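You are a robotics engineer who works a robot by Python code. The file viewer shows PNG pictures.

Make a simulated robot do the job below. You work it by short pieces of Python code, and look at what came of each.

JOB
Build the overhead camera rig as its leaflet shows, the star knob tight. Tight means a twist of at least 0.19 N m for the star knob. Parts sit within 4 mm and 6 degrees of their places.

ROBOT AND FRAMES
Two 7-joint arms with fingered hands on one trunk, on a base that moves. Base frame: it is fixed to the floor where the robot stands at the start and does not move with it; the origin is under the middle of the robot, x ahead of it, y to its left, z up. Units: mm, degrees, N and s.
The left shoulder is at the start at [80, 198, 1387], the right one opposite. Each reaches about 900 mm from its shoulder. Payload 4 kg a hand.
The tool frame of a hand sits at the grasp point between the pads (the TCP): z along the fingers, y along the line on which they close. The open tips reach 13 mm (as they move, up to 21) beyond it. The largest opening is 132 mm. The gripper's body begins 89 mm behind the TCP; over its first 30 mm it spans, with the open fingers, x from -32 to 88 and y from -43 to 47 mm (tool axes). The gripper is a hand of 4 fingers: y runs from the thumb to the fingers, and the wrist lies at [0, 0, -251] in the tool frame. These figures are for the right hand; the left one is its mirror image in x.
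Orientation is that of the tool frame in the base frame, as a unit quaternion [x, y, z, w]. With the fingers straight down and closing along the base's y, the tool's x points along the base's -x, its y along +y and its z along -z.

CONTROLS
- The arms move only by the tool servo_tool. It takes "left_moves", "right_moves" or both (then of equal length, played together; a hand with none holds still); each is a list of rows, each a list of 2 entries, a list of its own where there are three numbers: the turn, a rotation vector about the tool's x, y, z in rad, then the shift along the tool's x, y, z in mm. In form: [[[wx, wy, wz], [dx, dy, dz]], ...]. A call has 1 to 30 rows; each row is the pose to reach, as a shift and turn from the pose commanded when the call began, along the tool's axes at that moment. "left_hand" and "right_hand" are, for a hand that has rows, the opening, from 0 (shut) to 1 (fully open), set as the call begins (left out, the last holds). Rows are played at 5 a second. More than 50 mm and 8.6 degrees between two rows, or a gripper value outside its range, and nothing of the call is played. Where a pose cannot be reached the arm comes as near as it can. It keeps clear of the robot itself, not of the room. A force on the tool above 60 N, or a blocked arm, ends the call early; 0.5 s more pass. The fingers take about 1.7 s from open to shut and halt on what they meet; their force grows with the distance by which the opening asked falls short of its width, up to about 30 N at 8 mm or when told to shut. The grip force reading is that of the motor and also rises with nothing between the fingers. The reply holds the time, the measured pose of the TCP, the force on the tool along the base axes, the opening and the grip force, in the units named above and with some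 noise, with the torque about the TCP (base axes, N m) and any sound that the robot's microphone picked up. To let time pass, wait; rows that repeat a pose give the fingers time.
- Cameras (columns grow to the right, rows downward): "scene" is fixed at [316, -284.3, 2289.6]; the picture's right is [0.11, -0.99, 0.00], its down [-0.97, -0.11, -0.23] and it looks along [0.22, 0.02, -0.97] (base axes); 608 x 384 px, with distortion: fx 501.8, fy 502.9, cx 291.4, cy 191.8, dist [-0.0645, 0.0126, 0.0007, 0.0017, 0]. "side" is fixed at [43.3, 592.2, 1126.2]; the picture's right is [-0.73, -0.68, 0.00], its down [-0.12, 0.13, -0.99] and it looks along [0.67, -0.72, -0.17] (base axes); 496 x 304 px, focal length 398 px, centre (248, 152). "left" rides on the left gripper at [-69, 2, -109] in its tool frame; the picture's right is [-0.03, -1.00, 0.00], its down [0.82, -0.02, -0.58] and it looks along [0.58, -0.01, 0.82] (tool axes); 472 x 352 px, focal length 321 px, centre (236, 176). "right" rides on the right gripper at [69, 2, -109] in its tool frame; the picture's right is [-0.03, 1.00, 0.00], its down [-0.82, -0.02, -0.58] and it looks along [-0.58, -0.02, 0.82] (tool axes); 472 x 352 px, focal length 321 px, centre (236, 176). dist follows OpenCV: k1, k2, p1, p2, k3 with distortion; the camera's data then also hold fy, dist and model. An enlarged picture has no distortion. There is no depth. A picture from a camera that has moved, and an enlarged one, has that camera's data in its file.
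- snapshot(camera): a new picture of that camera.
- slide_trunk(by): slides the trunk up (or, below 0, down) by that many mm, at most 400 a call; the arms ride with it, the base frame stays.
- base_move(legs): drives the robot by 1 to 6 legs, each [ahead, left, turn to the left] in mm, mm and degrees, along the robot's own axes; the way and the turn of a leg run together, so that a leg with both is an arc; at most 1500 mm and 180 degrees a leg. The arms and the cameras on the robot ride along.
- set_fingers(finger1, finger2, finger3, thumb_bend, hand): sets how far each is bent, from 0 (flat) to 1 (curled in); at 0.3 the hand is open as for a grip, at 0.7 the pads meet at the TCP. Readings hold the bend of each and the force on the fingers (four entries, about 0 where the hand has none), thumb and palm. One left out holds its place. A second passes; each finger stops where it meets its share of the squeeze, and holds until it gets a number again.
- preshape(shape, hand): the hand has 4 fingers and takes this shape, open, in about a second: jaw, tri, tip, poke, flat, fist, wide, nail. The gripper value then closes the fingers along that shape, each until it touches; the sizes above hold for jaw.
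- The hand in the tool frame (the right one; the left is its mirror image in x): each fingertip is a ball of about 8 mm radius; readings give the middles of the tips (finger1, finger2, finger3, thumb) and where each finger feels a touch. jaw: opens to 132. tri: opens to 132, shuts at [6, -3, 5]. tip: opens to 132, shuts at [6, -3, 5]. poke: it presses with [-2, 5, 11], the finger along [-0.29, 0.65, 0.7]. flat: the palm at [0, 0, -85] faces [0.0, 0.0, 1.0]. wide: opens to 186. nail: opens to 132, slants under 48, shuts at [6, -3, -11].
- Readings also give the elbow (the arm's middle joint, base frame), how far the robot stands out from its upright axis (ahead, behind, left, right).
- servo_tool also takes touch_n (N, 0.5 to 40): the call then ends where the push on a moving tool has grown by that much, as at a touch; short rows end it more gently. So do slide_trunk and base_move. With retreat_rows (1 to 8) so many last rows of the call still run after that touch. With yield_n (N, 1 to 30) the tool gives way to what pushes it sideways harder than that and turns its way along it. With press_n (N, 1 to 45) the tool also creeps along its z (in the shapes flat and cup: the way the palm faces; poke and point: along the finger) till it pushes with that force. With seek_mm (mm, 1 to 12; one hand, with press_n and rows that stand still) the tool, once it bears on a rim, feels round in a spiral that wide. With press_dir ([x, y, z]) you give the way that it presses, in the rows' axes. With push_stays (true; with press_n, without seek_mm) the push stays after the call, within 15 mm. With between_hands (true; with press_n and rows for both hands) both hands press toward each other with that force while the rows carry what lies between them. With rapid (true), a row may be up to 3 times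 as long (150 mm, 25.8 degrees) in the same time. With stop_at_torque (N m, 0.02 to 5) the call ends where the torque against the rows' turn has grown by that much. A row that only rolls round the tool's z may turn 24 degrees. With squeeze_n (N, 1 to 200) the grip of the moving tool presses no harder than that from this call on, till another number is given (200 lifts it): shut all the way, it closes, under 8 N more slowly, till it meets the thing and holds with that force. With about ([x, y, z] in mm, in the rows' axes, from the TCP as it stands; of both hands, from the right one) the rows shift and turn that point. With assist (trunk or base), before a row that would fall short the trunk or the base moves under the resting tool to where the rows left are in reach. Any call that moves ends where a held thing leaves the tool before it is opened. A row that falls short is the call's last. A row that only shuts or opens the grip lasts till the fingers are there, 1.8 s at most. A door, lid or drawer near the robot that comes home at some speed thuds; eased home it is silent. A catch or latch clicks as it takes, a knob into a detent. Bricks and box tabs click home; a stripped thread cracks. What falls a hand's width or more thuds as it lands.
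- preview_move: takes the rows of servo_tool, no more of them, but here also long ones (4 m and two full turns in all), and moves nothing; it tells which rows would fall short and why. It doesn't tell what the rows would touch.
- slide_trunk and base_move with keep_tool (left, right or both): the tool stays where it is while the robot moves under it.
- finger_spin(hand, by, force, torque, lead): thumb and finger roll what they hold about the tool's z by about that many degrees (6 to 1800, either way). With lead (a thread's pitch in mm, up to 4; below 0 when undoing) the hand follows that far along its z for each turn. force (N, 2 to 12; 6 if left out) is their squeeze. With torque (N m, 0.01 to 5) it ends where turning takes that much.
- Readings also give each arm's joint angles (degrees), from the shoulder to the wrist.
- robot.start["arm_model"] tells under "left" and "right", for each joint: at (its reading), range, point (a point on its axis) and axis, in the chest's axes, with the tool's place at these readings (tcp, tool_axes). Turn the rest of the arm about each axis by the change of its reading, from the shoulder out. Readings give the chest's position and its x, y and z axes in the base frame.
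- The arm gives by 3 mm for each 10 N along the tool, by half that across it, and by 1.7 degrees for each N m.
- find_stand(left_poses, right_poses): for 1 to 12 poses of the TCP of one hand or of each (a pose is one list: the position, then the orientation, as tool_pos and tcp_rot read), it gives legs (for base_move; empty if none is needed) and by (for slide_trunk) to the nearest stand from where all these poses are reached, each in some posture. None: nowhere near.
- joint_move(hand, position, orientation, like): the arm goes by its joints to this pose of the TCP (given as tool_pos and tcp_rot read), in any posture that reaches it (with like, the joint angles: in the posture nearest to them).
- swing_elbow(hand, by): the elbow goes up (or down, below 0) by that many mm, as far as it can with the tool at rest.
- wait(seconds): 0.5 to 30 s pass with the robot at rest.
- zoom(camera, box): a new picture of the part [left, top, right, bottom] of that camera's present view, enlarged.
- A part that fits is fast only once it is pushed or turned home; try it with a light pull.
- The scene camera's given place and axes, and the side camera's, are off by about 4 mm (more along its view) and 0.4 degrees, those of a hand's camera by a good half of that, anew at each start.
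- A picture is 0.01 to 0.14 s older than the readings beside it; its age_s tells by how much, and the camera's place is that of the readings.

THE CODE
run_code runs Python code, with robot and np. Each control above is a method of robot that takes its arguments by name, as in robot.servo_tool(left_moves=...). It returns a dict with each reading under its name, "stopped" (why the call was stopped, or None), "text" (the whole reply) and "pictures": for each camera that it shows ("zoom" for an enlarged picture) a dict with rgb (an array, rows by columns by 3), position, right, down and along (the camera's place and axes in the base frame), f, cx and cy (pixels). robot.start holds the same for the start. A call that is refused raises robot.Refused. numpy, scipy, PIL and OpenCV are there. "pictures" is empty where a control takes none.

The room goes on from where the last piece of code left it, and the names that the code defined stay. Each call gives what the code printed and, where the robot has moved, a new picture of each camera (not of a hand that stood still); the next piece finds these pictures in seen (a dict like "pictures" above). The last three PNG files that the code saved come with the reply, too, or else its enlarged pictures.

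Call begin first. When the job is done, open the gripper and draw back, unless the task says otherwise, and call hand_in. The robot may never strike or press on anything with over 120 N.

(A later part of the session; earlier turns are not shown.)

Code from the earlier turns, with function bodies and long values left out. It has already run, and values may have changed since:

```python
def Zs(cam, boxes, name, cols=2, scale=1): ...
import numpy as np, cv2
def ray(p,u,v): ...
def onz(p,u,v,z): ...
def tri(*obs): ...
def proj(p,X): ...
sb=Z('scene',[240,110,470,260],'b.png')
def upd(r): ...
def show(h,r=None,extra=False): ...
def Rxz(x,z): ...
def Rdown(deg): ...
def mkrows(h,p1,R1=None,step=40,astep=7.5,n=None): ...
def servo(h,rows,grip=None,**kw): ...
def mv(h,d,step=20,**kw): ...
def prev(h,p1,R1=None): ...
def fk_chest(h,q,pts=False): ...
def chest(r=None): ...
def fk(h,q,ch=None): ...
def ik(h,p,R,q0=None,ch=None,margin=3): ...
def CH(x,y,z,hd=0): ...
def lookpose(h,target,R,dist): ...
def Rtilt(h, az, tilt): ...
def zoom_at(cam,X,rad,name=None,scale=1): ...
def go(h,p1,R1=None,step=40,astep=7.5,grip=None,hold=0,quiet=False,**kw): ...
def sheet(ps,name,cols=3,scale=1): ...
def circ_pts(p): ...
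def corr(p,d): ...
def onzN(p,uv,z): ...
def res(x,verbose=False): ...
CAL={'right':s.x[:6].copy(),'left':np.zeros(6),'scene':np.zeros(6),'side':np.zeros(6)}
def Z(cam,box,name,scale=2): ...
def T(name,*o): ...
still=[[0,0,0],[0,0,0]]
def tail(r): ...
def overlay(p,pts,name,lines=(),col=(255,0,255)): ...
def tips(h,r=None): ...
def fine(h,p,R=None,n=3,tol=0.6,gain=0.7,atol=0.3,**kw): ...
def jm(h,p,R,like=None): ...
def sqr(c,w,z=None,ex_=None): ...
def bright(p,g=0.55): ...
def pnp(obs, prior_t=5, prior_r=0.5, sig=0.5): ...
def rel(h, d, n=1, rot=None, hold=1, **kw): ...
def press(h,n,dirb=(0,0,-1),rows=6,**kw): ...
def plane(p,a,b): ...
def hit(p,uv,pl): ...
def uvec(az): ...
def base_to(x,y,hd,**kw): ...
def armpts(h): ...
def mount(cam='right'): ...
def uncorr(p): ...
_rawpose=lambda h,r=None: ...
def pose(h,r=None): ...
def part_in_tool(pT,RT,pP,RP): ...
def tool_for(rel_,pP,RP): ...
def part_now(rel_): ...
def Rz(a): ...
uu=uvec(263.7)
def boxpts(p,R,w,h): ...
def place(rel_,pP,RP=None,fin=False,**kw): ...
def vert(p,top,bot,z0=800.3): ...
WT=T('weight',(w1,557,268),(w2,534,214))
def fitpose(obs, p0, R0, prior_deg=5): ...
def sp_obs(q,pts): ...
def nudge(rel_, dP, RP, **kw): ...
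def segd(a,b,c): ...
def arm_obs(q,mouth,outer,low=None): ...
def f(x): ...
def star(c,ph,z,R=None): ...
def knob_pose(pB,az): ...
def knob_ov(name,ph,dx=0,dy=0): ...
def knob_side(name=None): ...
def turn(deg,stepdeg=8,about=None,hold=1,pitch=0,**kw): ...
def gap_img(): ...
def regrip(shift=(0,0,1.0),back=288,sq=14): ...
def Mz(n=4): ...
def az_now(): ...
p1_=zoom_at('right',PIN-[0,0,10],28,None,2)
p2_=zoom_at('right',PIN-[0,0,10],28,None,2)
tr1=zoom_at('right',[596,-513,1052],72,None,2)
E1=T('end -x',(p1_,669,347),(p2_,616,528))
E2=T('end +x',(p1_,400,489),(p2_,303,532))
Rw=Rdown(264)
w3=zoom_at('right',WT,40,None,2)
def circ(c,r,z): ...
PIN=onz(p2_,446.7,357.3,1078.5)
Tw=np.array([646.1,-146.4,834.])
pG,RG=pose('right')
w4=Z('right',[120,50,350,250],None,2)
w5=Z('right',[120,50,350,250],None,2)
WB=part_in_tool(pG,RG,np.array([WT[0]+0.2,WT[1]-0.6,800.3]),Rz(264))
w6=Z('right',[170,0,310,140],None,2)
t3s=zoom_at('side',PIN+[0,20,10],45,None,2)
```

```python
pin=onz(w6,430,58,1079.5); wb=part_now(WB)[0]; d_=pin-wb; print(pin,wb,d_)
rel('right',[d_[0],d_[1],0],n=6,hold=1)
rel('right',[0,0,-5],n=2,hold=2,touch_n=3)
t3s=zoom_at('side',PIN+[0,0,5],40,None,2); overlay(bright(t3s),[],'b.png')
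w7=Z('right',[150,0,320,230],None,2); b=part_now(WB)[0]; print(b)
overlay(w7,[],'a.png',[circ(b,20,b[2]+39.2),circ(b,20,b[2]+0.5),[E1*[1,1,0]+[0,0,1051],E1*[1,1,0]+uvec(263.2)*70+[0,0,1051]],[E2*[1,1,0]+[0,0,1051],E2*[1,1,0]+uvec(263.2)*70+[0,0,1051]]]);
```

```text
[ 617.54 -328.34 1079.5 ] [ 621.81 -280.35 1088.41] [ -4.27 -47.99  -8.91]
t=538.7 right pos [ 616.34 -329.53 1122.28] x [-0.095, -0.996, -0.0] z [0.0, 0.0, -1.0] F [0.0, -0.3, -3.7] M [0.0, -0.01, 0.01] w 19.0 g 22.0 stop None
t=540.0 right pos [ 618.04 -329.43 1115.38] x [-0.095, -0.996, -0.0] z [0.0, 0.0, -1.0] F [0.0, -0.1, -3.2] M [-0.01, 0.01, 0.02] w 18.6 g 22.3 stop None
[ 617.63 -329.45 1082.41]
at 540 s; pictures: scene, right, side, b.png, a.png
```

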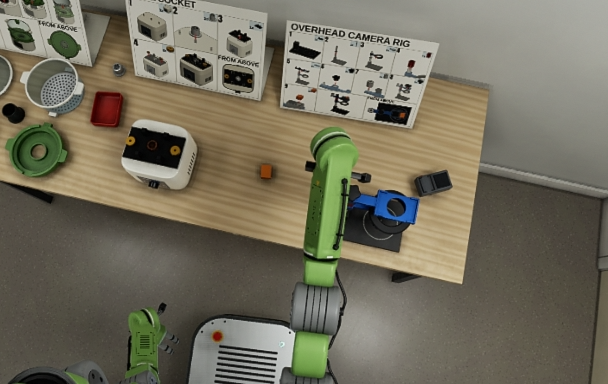

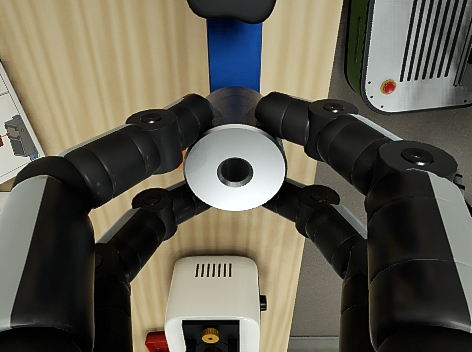

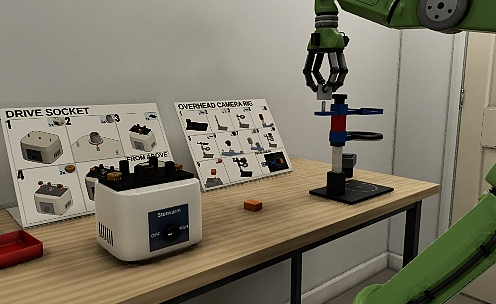

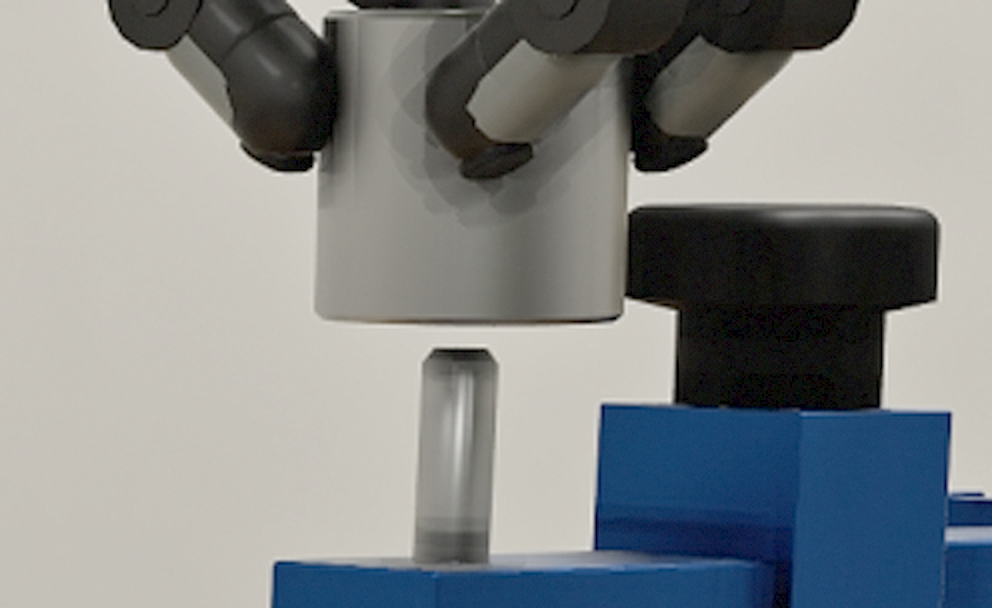

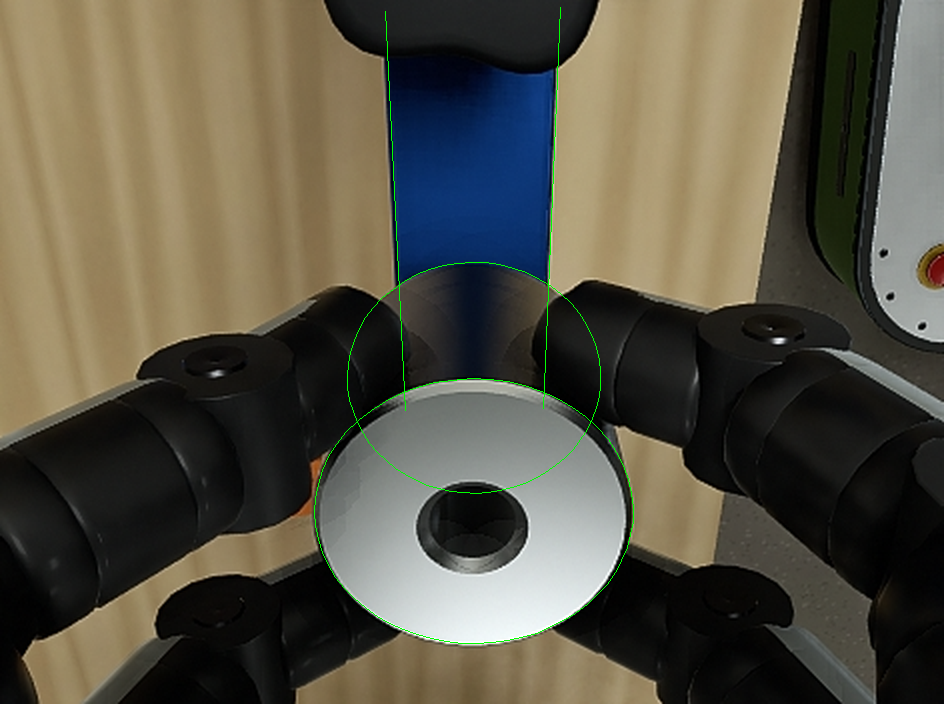

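```python
rel('right',[0.4,1.0,0],n=1,hold=1)
r=rel('right',[0,0,-14],n=8,hold=1,touch_n=3.5); print(part_now(WB)[0])
if not r['stopped']:
    r=rel('right',[0,0,-23],n=14,hold=1,touch_n=5); print(part_now(WB)[0])
t3s=zoom_at('side',PIN+[0,0,-10],40,None,2); overlay(bright(t3s),[],'b.png');
```

```text
t=540.9 right pos [ 618.54 -328.33 1116.28] x [-0.095, -0.996, -0.0] z [0.0, 0.0, -1.0] F [-0.3, 1.1, -3.8] M [-0.02, -0.05, -0.01] w 18.6 g 22.0 stop None
t=543.2 right pos [ 618.94 -328.03 1103.28] x [-0.095, -0.996, -0.0] z [0.0, 0.0, -1.0] F [-0.7, 0.3, -3.5] M [0.01, -0.01, 0.01] w 18.6 g 21.9 stop None
[ 618.53 -328.05 1070.31]
t=546.7 right pos [ 618.54 -328.83 1082.38] x [-0.095, -0.996, -0.0] z [0.0, 0.0, -1.0] F [0.0, -0.1, -1.6] M [0.04, -0.01, -0.04] w 19.0 g 22.4 stop stopped in row 15 (right hand): the force on the tool changed by as much as was asked; the commanded pose now lies on the row's line, as far along as the tool got
[ 618.13 -328.85 1049.41]
at 547 s; pictures: scene, right, side, b.png
```

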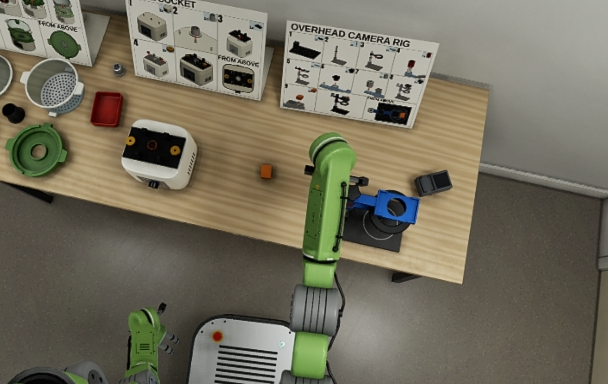

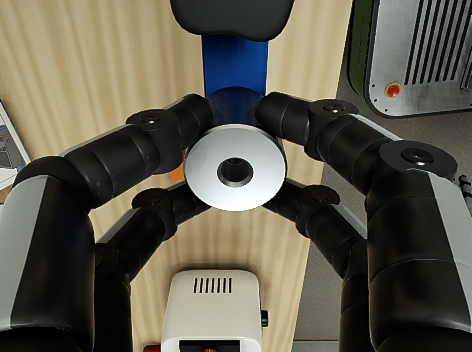

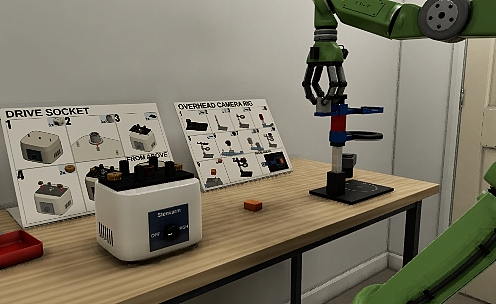

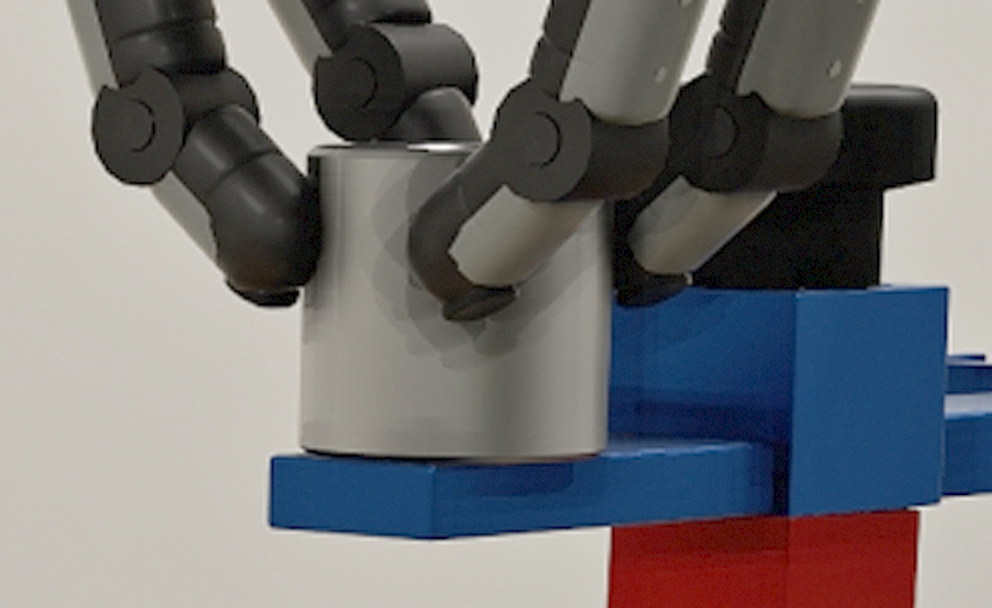

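```python
servo('right',[still]*2,0.4,squeeze_n=200); show('right')
rel('right',[0,0,58],n=5,hold=2)
scn=Z('scene',[360,150,490,300],None,2); overlay(scn,[],'a.png')
sp=corr(robot.start['pictures']['scene'],CAL['scene'])
print('leg foot',onz(sp,395,277,0),'table corner',onz(sp,462,283,800),'wall',onz(sp,600,250,0))
sbc=corr(sb,CAL['scene'])
cs=[onz(sbc,u_,v_,868) for u_,v_ in [(915,348),(1075,308),(1105,392),(943,432)]]
print(np.array(cs),np.mean(cs,0),[np.linalg.norm(cs[i]-cs[(i+1)%4]).round(1) for i in range(4)],[np.degrees(np.arctan2(*(cs[i]-cs[(i+1)%4])[1::-1])).round(1) for i in range(4)])
```

```text
t=548.9 right pos [ 618.22 -327.94 1082.39] x [-0.095, -0.996, 0.003] z [-0.0, -0.003, -1.0] F [0.5, 0.5, -0.3] M [0.01, -0.01, -0.01] w 53.6 g 0.0 stop None
t=550.5 right pos [ 618.54 -328.43 1141.68] x [-0.095, -0.996, -0.0] z [0.0, 0.0, -1.0] F [-0.3, -0.1, 0.6] M [0.01, -0.02, -0.03] w 53.7 g 0.1 stop None
leg foot [ 511.82 -721.77    0.  ] table corner [ 443.95 -768.52  800.  ] wall [  735.49 -1668.89     0.  ]
[[ 728.76 -599.23  868.  ]
 [ 762.88 -689.86  868.  ]
 [ 714.54 -708.92  868.  ]
 [ 680.73 -617.81  868.  ]] [ 721.73 -653.95  868.  ] [np.float64(96.8), np.float64(52.0), np.float64(97.2), np.float64(51.5)] [np.float64(110.6), np.float64(21.5), np.float64(-69.6), np.float64(-158.9)]
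at 551 s; pictures: scene, right, side, a.png
```

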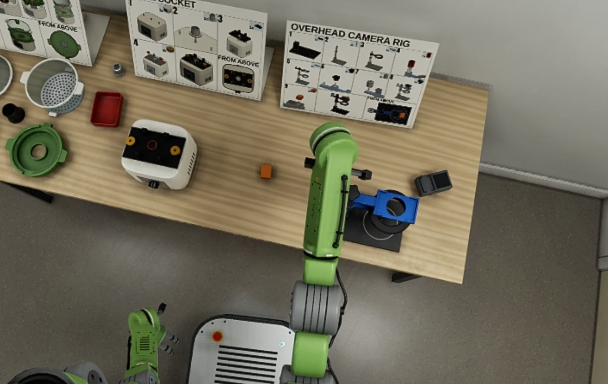

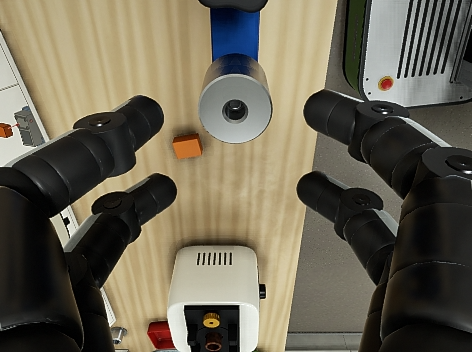

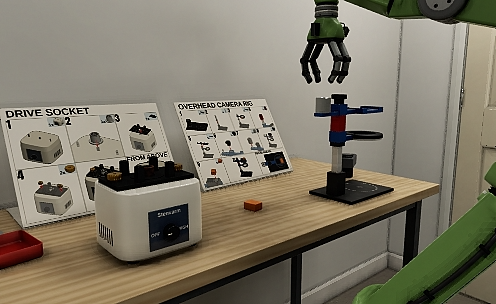

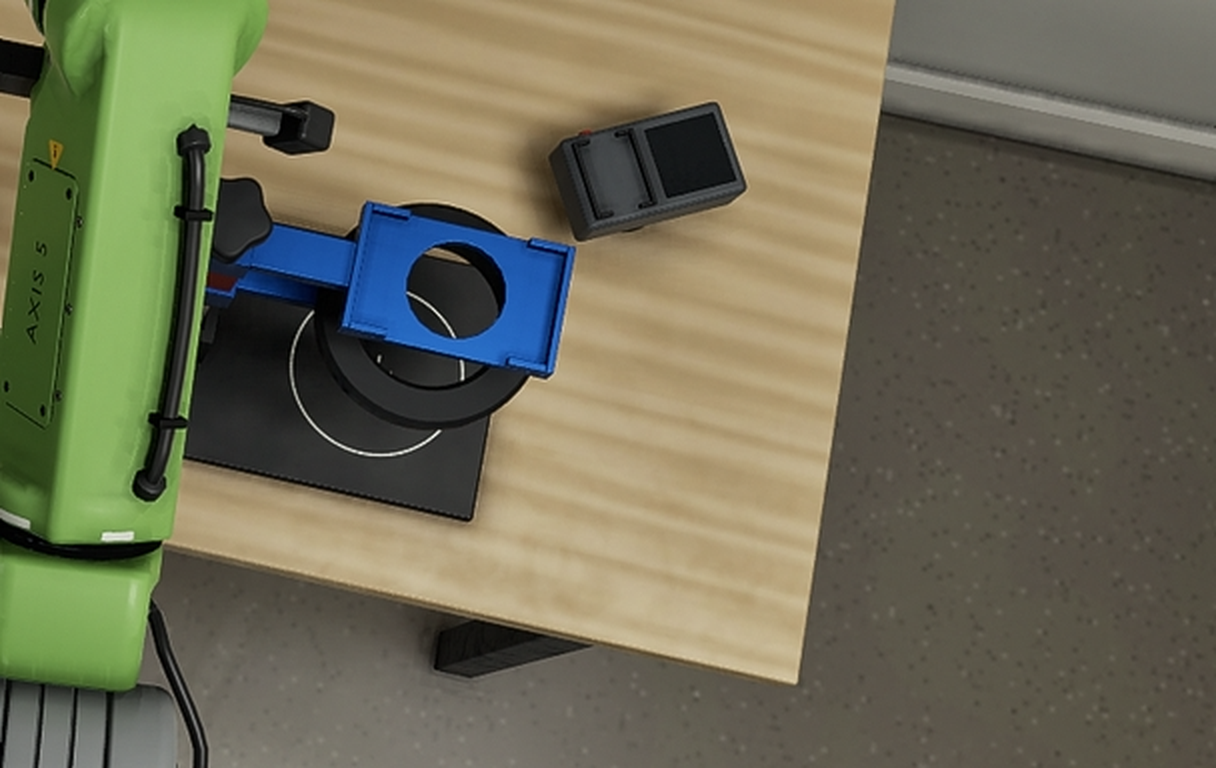

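```python
go('right',[610,-330,1150],Rdown(200),hold=1)
base_to(41,-500,0); base_to(130,-500,0); show('right',extra=True)
CM=np.array([722,-654,868.])
go('right',[700,-680,1080],Rdown(150))
R=Rtilt('right',150,15); p=lookpose('right',CM,R,250); print(p)
go('right',p,R,hold=3,grip=0.8); show('right',extra=True); print(armpts('right')[3:])
m1=zoom_at('right',CM-[0,0,8],58,None,2); overlay(bright(m1,0.6),[],'a.png')
```

```text
t=552.9 right pos [ 609.17 -328.34 1148.3 ] x [-0.94, -0.341, 0.003] z [-0.001, -0.004, -1.0] F [0.3, 0.1, 0.4] M [-0.02, -0.04, 0.0] w 53.7 g 0.2 stop None
base [38.3, -503.6, -0.5] None 
base [127.8, -501.4, -0.2] None 
t=557.4 right pos [ 703.25 -706.27 1147.57] x [-0.94, -0.341, 0.005] z [-0.003, -0.005, -1.0] F [0.1, 0.8, 0.3] M [-0.01, -0.01, 0.01] w 53.7 g 0.1 stop None
  joints [0.6, 11.9, 83.1, 20.5, 113.7, 155.0, 3.0] elbow [409.5, -701.9, 1301.7] tips [[18.0, 33.9, 5.1], [-18.6, 35.0, 5.0], [-17.4, -34.4, 4.9], [18.0, -35.1, 4.4]] ff [0.0, 0.0, 0.0, 0.0, 0.1, 0.1] base [127.8, -501.4, -0.2] chest [135.3, -499.5, 1415.7]
t=559.3 right pos [ 695.92 -679.68 1079.91] x [-0.867, 0.499, -0.002] z [0.002, -0.001, -1.0] F [0.5, -0.1, 0.3] M [0.0, 0.02, 0.0] w 53.7 g 0.0 stop None
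  !! off 4.1 0.1
[ 681.78 -627.34  979.32]
t=560.9 right pos [ 681.57 -627.12  980.63] x [-0.836, 0.481, 0.265] z [-0.229, 0.133, -0.964] F [-0.5, 0.8, -0.7] M [-0.01, -0.01, -0.02] w 103.0 g 0.0 stop None
t=560.9 right pos [ 681.57 -627.12  980.63] x [-0.836, 0.481, 0.265] z [-0.229, 0.133, -0.964] F [-0.5, 0.8, -0.7] M [-0.01, -0.01, -0.02] w 103.0 g 0.0 stop None
  joints [-4.2, 20.9, 40.5, 37.4, 131.7, 144.7, 68.7] elbow [432.4, -684.2, 1213.5] tips [[17.9, 61.5, 5.0], [-17.9, 60.7, 4.6], [-18.7, -61.6, 4.2], [18.4, -59.2, 6.0]] ff [0.1, 0.1, 0.1, 0.0, 0.1, 0.0] base [127.4, -501.4, -0.2] chest [131.8, -499.6, 1417.2]
[[ 432. -681. 1212.]
 [ 534. -674. 1191.]
 [ 738. -660. 1223.]
 [ 722. -651. 1156.]]
at 561 s; pictures: scene, right, left, side, a.png
```

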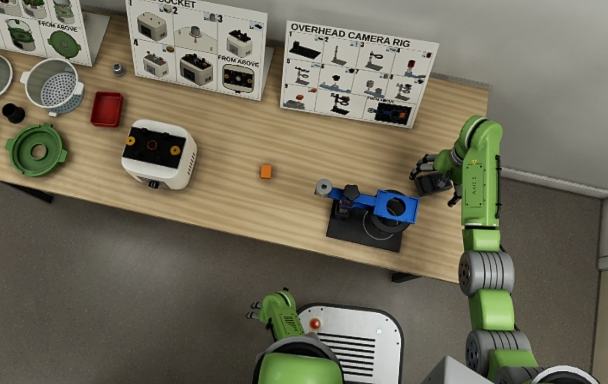

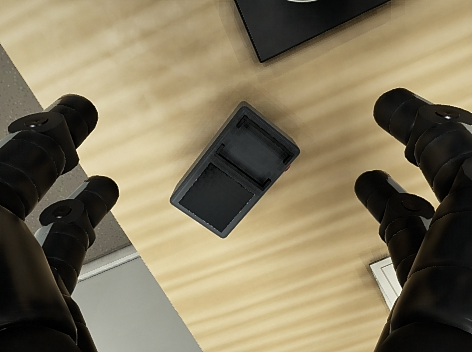

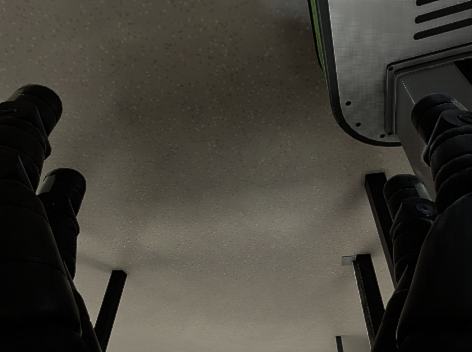

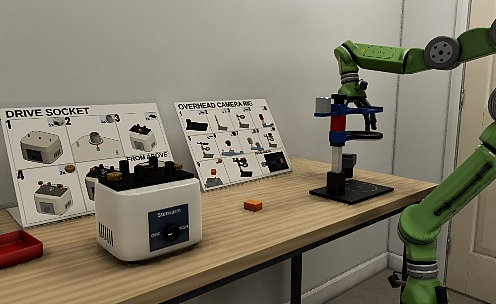

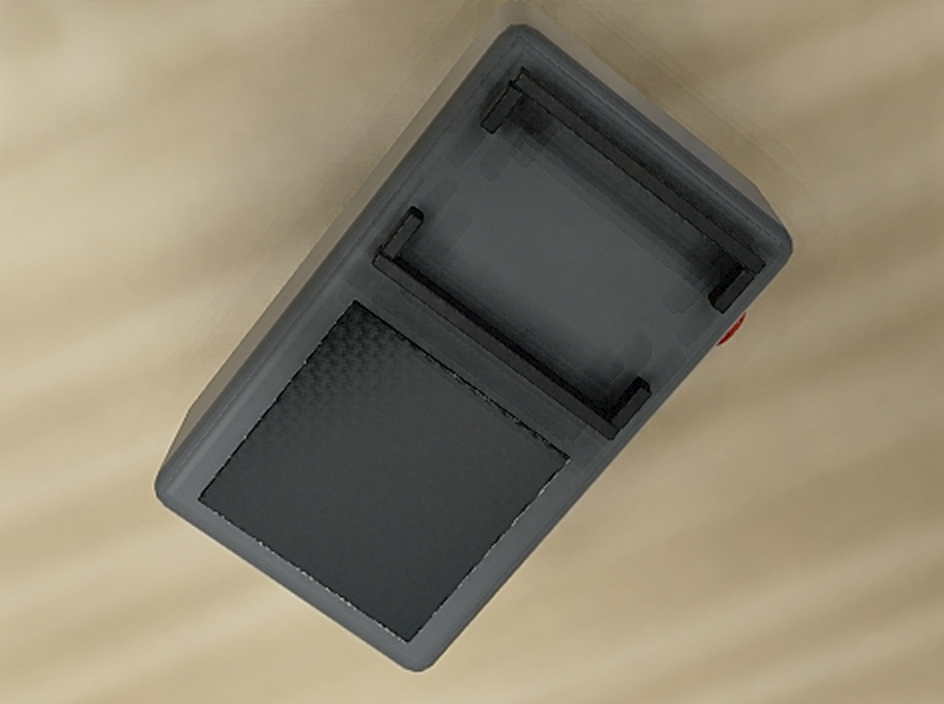

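```python
go('right',[740,-660,975],Rdown(130),step=25)
go('right',[760,-660,935],Rdown(65),hold=3); show('right',extra=True)
m2=zoom_at('right',CM-[0,0,15],62,None,2); overlay(bright(m2,0.6),[],'a.png')
```

```text
t=562.0 right pos [ 742.   -659.67  974.28] x [-0.644, 0.765, -0.0] z [0.003, 0.003, -1.0] F [-0.1, 0.5, -0.3] M [0.01, 0.01, 0.01] w 103.0 g 0.0 stop None
t=564.5 right pos [ 758.04 -659.17  935.54] x [0.428, 0.904, -0.004] z [0.0, -0.004, -1.0] F [-0.4, 0.0, 0.2] M [0.01, 0.03, 0.02] w 103.0 g 0.0 stop None
t=564.5 right pos [ 758.04 -659.17  935.54] x [0.428, 0.904, -0.004] z [0.0, -0.004, -1.0] F [-0.4, 0.0, 0.2] M [0.01, 0.03, 0.02] w 103.0 g 0.0 stop None
  joints [-4.3, 34.4, 12.8, 48.7, 140.0, 118.0, 169.5] elbow [451.3, -679.4, 1194.2] tips [[17.9, 61.5, 5.0], [-17.9, 60.7, 4.6], [-18.7, -61.6, 4.2], [18.4, -59.2, 6.0]] ff [0.0, 0.1, 0.0, 0.1, 0.0, 0.1] base [127.4, -501.4, -0.2] chest [131.5, -499.6, 1417.2]
at 565 s; pictures: scene, right, side, a.png
```

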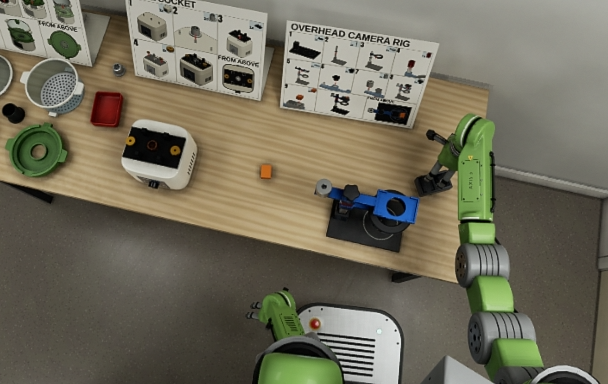

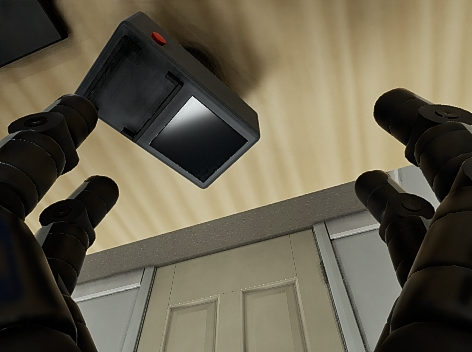

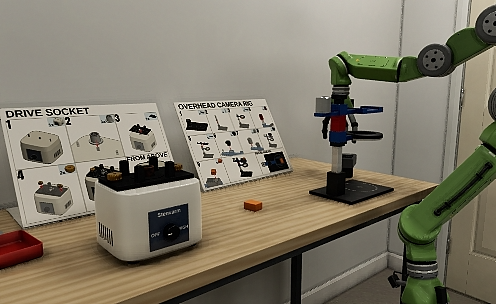

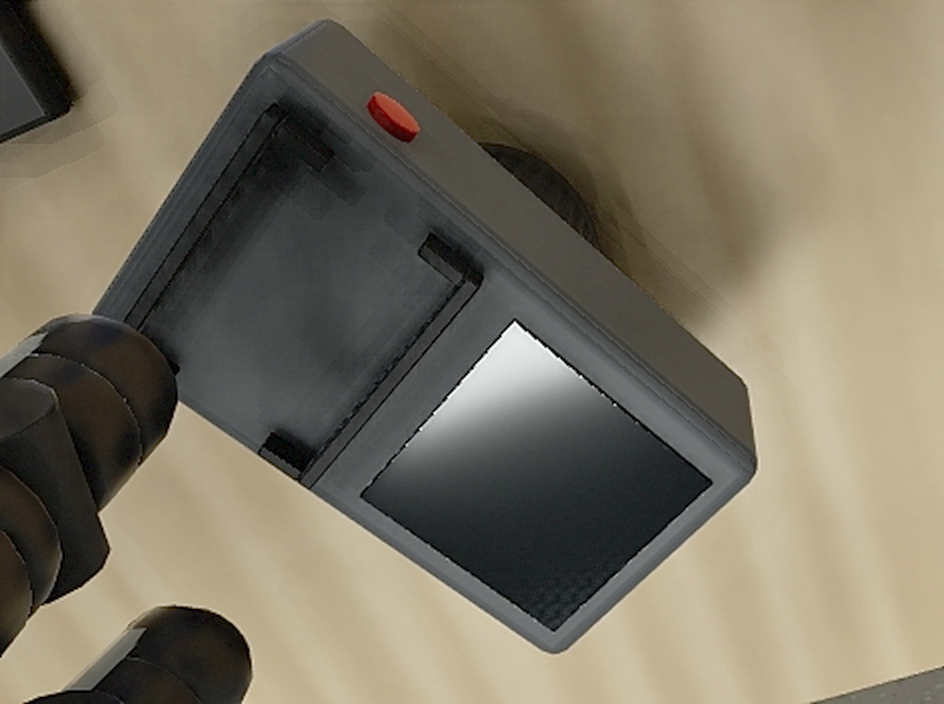

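```python
A_=T('A',(m1,355,301),(m2,360,495));B_=T('B',(m1,570,459),(m2,515,320));C_=T('C',(m1,408,641),(m2,712,483));D_=T('D',(m1,199,497),(m2,554,631))
cx_=(A_+B_-C_-D_); azc=np.degrees(np.arctan2(cx_[1],cx_[0])); d2=(B_+C_-A_-D_); print('az',azc,np.degrees(np.arctan2(d2[1],d2[0]))+90)
azc=(azc+np.degrees(np.arctan2(d2[1],d2[0]))+90)/2
ztop=np.mean([A_[2],B_[2],C_[2],D_[2]]); scr=(A_+B_+C_+D_)/4
Rc=Rz(azc); loc=lambda X: Rc.inv().apply(X-scr)
print('screen',[loc(X) for X in (A_,B_,C_,D_)])
print('cradle',loc(tri((m1,612,438),(m2,480,285))[0]),loc(tri((m1,375,261),(m2,310,487))[0]),loc(tri((m1,765,266),(m2,274,104))[0]))
# silhouette edges of the top, taken 2.5 mm below it
for nm,q,pts in [('m1',m1,[(440,650),(700,365),(770,290),(175,512),(395,661)]),('m2',m2,[(330,505),(520,635),(590,632),(740,490)])]:
    print(nm,[loc(onz(q,*uv,ztop-2)) for uv in pts])
print('end',loc(onz(m1,560,45,ztop-3)),loc(onz(m2,170,200,ztop-2)))
o,d=ray(m2,393,117); n_=Rc.apply([0,-1,0]); t=(scr+n_*29-o)@n_/(d@n_); print('button',loc(o+t*d))
for uv in [(368,100),(419,135)]:
    o,d=ray(m2,*uv); t=(scr+n_*29-o)@n_/(d@n_); print('  edge',loc(o+t*d))
for uv in [(345,28),(740,375)]:
    o,d=ray(m2,*uv); t=(scr+n_*27-o)@n_/(d@n_); print('  body bottom',loc(o+t*d))
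```

```text
A [ 700.37 -660.18  875.57] 0.36
B [ 739.77 -645.32  876.17] 0.29
C [ 754.3  -684.75  875.54] 0.3
D [ 715.07 -699.63  875.24] 0.16
az 110.33384355663087 110.71619091448474
screen [array([20.98, 20.99, -0.06]), array([ 21.08, -21.13,   0.54]), array([-20.94, -20.91,  -0.09]), array([-21.12,  21.05,  -0.39])]
cradle [ 28.73 -23.04   3.64] [28.69 22.86  3.65] [ 64.09 -23.67   2.56]
m1 [array([-20.25, -26.74,  -2.  ]), array([ 44.88, -27.74,  -2.  ]), array([ 60.77, -28.17,  -2.  ]), array([-26.67,  22.39,  -2.  ]), array([-26.58, -22.1 ,  -2.  ])]
m2 [array([23.68, 27.21, -2.  ]), array([-17.57,  26.99,  -2.  ]), array([-26.66,  17.66,  -2.  ]), array([-25.85, -22.51,  -2.  ])]
end [69.66 20.46 -3.  ] [69.05 -0.51 -2.  ]
button [ 51.99 -29.   -11.34]
  edge [ 55.95 -29.    -9.62]
  edge [ 47.69 -29.   -13.08]
  body bottom [ 65.89 -27.   -36.81]
  body bottom [-24.15 -27.   -39.15]
at 565 s; pictures: none, as the robot has not moved
```

```python
CMc=scr+Rc.apply([21.3,0,0]); print(CMc,azc)
Rm=Rdown(azc); Tm=CMc+Rc.apply([-6,0,-12]); print(Tm)
go('right',Tm+[0,0,50],Rm,hold=2,grip=0.57); fine('right',Tm+[0,0,50],Rm,n=1,tol=1)
def cam_lines(p,R):
    L=lambda pts:[p+R.apply(x) for x in pts]
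    return [L([(-0.3,21,0),(-0.3,-21,0),(-42.3,-21,0),(-42.3,21,0),(-0.3,21,0)]),L([(47.8,27.2,-2.5),(47.8,-27.2,-2.5),(-47.8,-27.2,-2.5),(-47.8,27.2,-2.5),(47.8,27.2,-2.5)])]
m3=Z('right',[80,0,390,232],None,2); overlay(bright(m3,0.6),[],'a.png',cam_lines(CMc,Rc)); print(armpts('right')[3:])
```

```text
[ 719.91 -652.53  875.63] 110.52501723555781
[ 722.01 -658.14  863.63]
t=566.4 right pos [ 722.26 -658.32  914.1 ] x [-0.355, 0.935, -0.003] z [0.003, -0.002, -1.0] F [0.7, -0.3, -0.7] M [0.0, 0.0, 0.02] w 74.5 g 0.2 stop None
t=567.1 right pos [ 722.23 -658.75  914.27] x [-0.352, 0.936, -0.006] z [0.001, -0.006, -1.0] F [0.1, -0.7, -0.1] M [0.01, -0.02, 0.0] w 74.5 g 0.1 stop None
   err [ 0.22 -0.6   0.64] [-0.32 -0.06  0.09]
[[ 413. -681. 1164.]
 [ 514. -673. 1140.]
 [ 719. -657. 1165.]
 [ 719. -657. 1095.]]
at 567 s; pictures: scene, right, side, a.png
```

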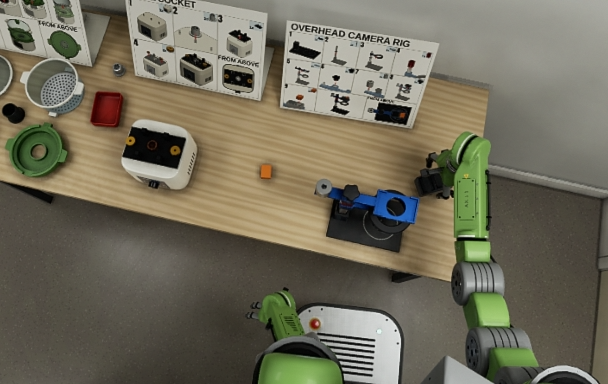

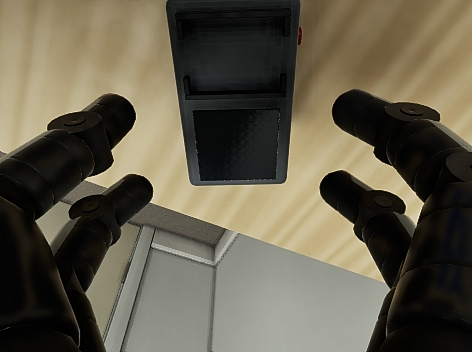

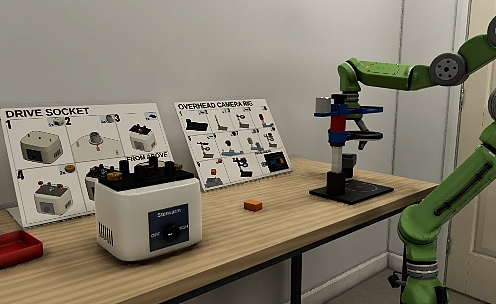

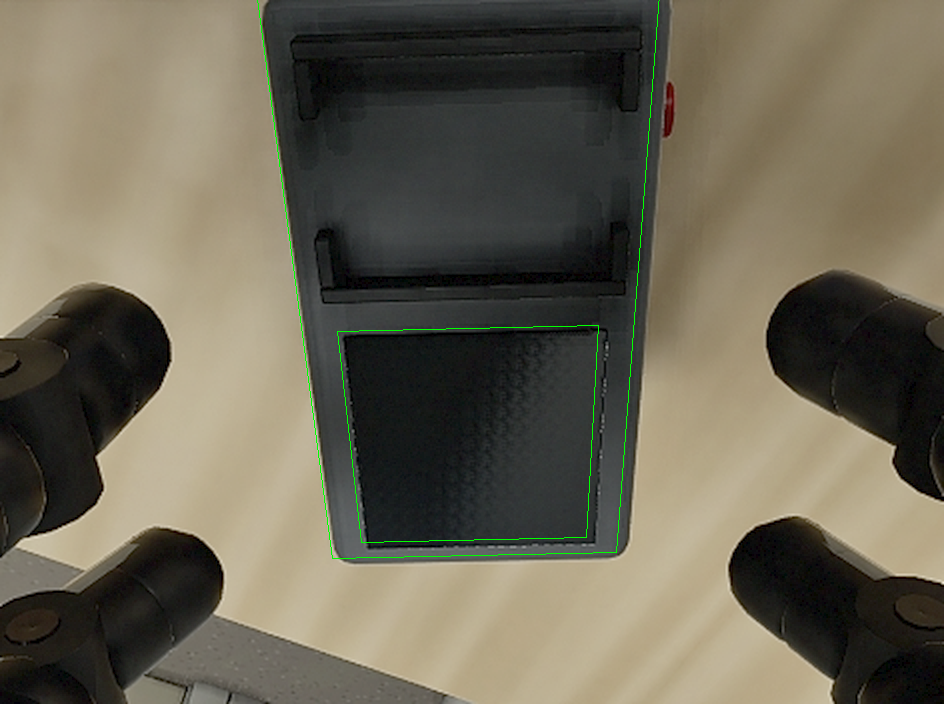

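```python
rel('right',Rm.apply([0,1.1,0])+[0,0,-50.5],n=10,hold=2,touch_n=4)
m4=Z('right',[60,0,410,262],None,2); overlay(bright(m4,0.6),list(tips('right')),'a.png',cam_lines(CMc,Rc))
```

```text
t=569.7 right pos [ 722.63 -658.05  862.97] x [-0.352, 0.936, -0.006] z [0.001, -0.006, -1.0] F [0.8, -1.0, -0.4] M [0.04, -0.01, 0.01] w 74.5 g 0.1 stop None
at 570 s; pictures: scene, right, side, a.png
```

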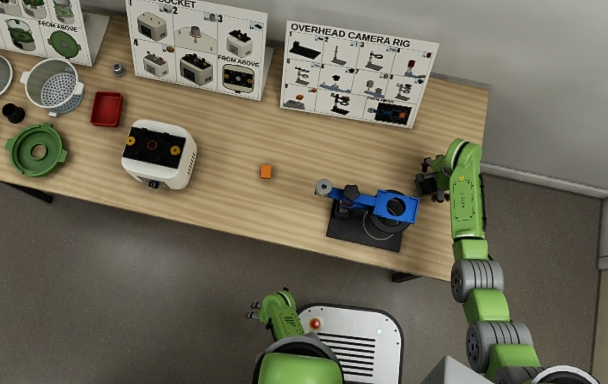

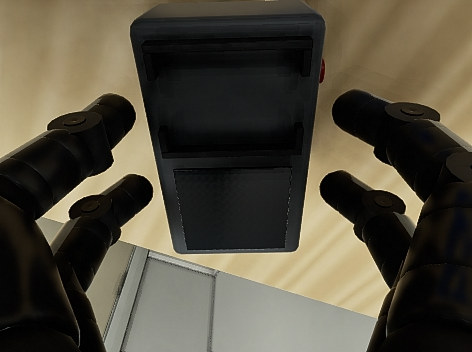

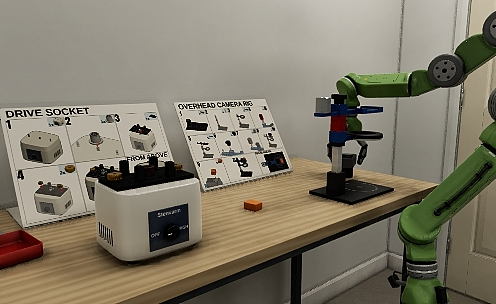

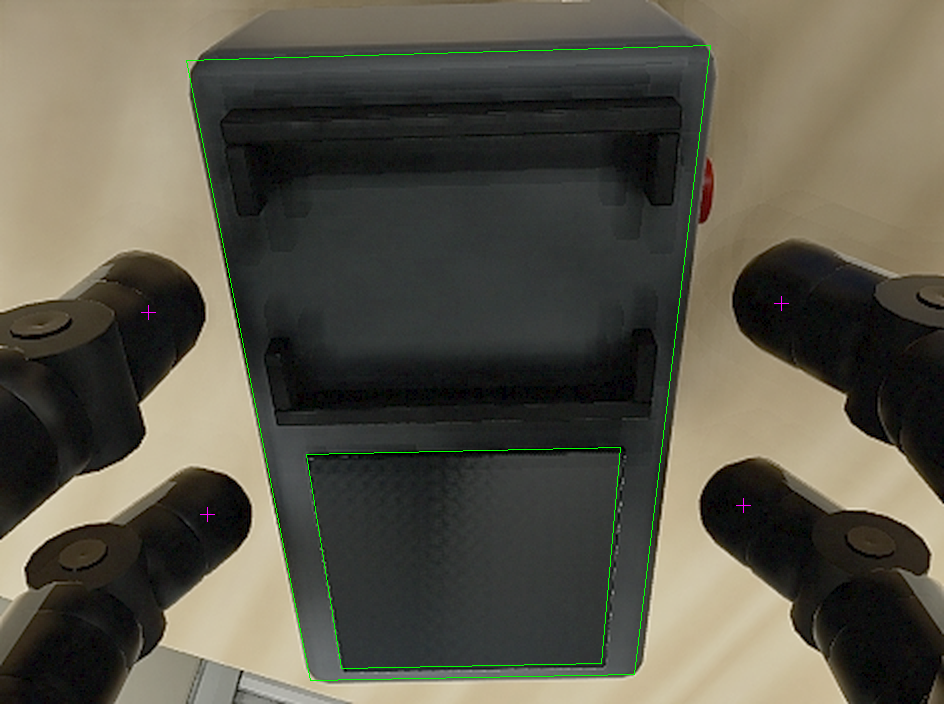

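```python
rel('right',Rm.apply([-1,-0.9,0]),n=1,hold=1)
r=servo('right',[still]*10,0.0,squeeze_n=22); show('right',extra=True)
pG,RG=pose('right'); m5=Z('right',[60,0,410,262],None,2); overlay(bright(m5,0.6),[],'a.png',cam_lines(CMc,Rc))
rel('right',[0,0,20],n=5,hold=3); show('right',extra=True)
m6=Z('right',[60,0,410,262],None,2); overlay(bright(m6,0.6),[],'b.png');
```

```text
t=570.2 right pos [ 721.93 -659.85  863.27] x [-0.352, 0.936, -0.006] z [0.001, -0.006, -1.0] F [-0.6, 0.0, 0.2] M [0.03, -0.04, -0.01] w 74.5 g 0.1 stop None
t=573.8 right pos [ 721.73 -659.95  862.97] x [-0.352, 0.936, -0.006] z [0.001, -0.006, -1.0] F [0.2, 0.0, 0.1] M [-0.03, 0.0, 0.0] w 50.5 g 22.1 stop None
  joints [-4.6, 27.2, 11.9, 48.9, 146.1, 106.3, 130.0] elbow [420.0, -682.5, 1162.5] tips [[18.3, 33.3, 4.8], [-18.2, 33.0, 5.2], [-17.9, -33.5, 4.2], [18.5, -32.3, 5.3]] ff [19.7, 19.6, 18.7, 0.0, 20.7, 0.0] base [127.4, -501.4, -0.2] chest [131.8, -499.6, 1417.2]
t=575.5 right pos [ 723.24 -659.27  883.24] x [-0.352, 0.936, 0.002] z [-0.004, 0.001, -1.0] F [-0.5, 0.6, -3.5] M [0.02, -0.02, -0.02] w 50.5 g 21.7 stop None
t=575.5 right pos [ 723.24 -659.27  883.24] x [-0.352, 0.936, 0.002] z [-0.004, 0.001, -1.0] F [-0.5, 0.6, -3.5] M [0.02, -0.02, -0.02] w 50.5 g 21.7 stop None
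  joints [-4.5, 25.7, 15.0, 50.9, 143.5, 112.0, 127.0] elbow [417.8, -682.4, 1160.4] tips [[18.3, 33.3, 4.8], [-18.2, 33.0, 5.2], [-17.9, -33.5, 4.2], [18.5, -32.3, 5.3]] ff [19.8, 19.6, 18.6, 0.1, 20.6, 0.0] base [127.4, -501.4, -0.2] chest [131.9, -499.6, 1418.1]
at 576 s; pictures: scene, right, side, a.png, b.png
```

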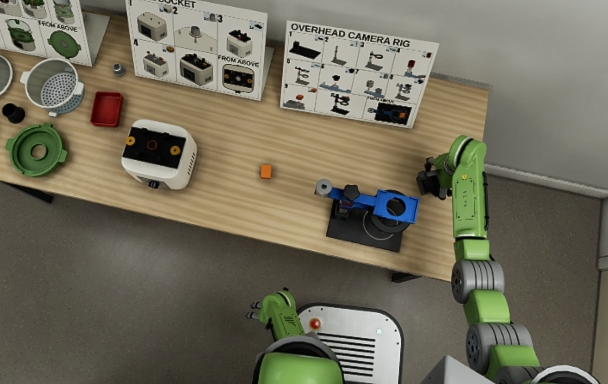

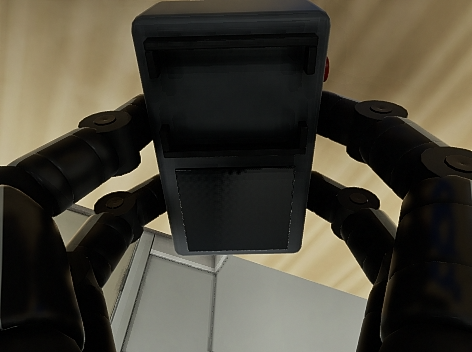

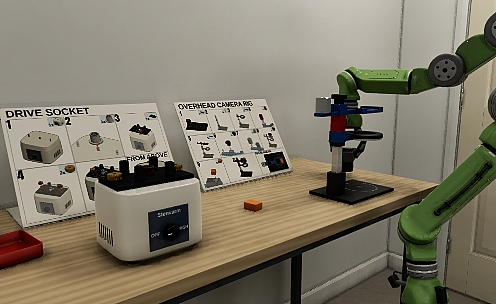

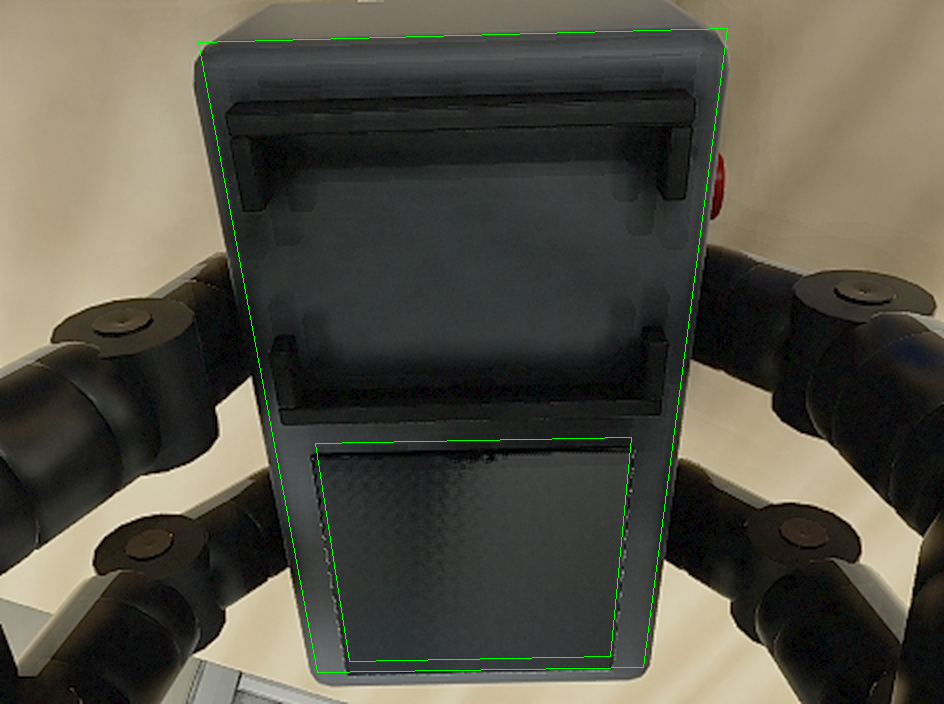

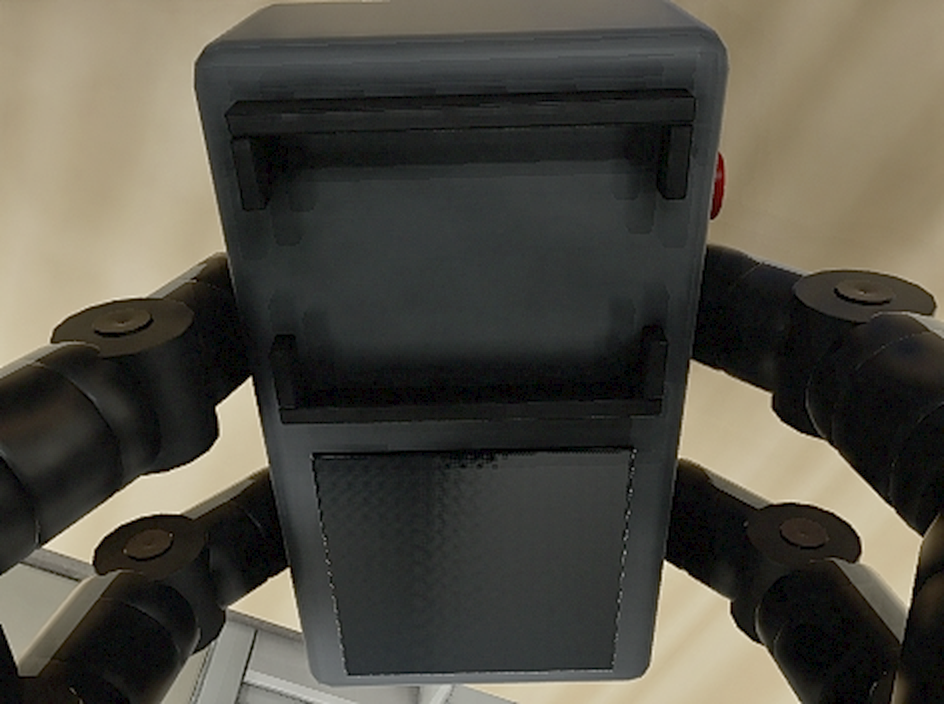

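```python
def scr_obs(q,pts): return [(q,*uv,np.array(X,float)) for uv,X in zip(pts,[(-0.3,21,0),(-0.3,-21,0),(-42.3,-21,0),(-42.3,21,0)])]
pp,Rp_=fitpose(scr_obs(m5,[(312,454),(636,449),(612,669),(346,675)]),CMc,Rc,prior_deg=0.2); print(pp,Rp_.as_euler('ZYX',degrees=True))
CAM=part_in_tool(pG,RG,pp,Rp_); print(CAM[0],CAM[1].as_matrix())
overlay(bright(m5,0.6),[],'a.png',cam_lines(pp,Rp_))
go('right',[735,-680,1100],None,step=30)
go('right',[730,-680,1138],Rdown(190),astep=6)
go('right',[725,-680,1140],Rdown(263.2),astep=6,hold=2); show('right',extra=True); print(part_now(CAM)[0])
```

```text
rms px 0.55
[ 719.79 -652.21  878.71] [110.37   0.01   0.04]
[  7.84   0.89 -15.79] [[ 1.    0.   -0.01]
 [ 0.   -1.   -0.  ]
 [-0.01  0.   -1.  ]]
t=578.2 right pos [ 733.84 -679.97 1099.34] x [-0.352, 0.936, 0.002] z [-0.004, 0.001, -1.0] F [0.0, 0.3, -3.5] M [0.0, -0.03, 0.02] w 50.5 g 22.5 stop None
t=581.4 right pos [ 730.78 -681.49 1137.77] x [-0.986, -0.167, 0.0] z [0.0, -0.002, -1.0] F [-0.9, 0.1, -2.9] M [-0.02, -0.04, 0.0] w 50.6 g 21.7 stop None
t=584.4 right pos [ 725.47 -679.23 1140.54] x [-0.116, -0.993, -0.007] z [-0.004, 0.007, -1.0] F [-0.8, 0.2, -3.8] M [0.02, 0.03, -0.02] w 50.3 g 21.9 stop None
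t=584.4 right pos [ 725.47 -679.23 1140.54] x [-0.116, -0.993, -0.007] z [-0.004, 0.007, -1.0] F [-0.8, 0.2, -3.8] M [0.02, 0.03, -0.02] w 50.3 g 21.9 stop None
  joints [-2.2, 19.3, 77.9, 13.9, 123.0, 144.5, -48.6] elbow [426.2, -689.1, 1315.7] tips [[18.3, 33.3, 4.8], [-18.2, 33.0, 5.2], [-17.9, -33.5, 4.2], [18.9, -33.0, 4.6]] ff [19.8, 20.3, 20.0, 0.0, 20.1, 0.0] base [127.4, -501.4, -0.2] chest [133.7, -500.2, 1419.1]
[ 723.74 -687.03 1156.29]
at 584 s; pictures: scene, right, side, a.png
```

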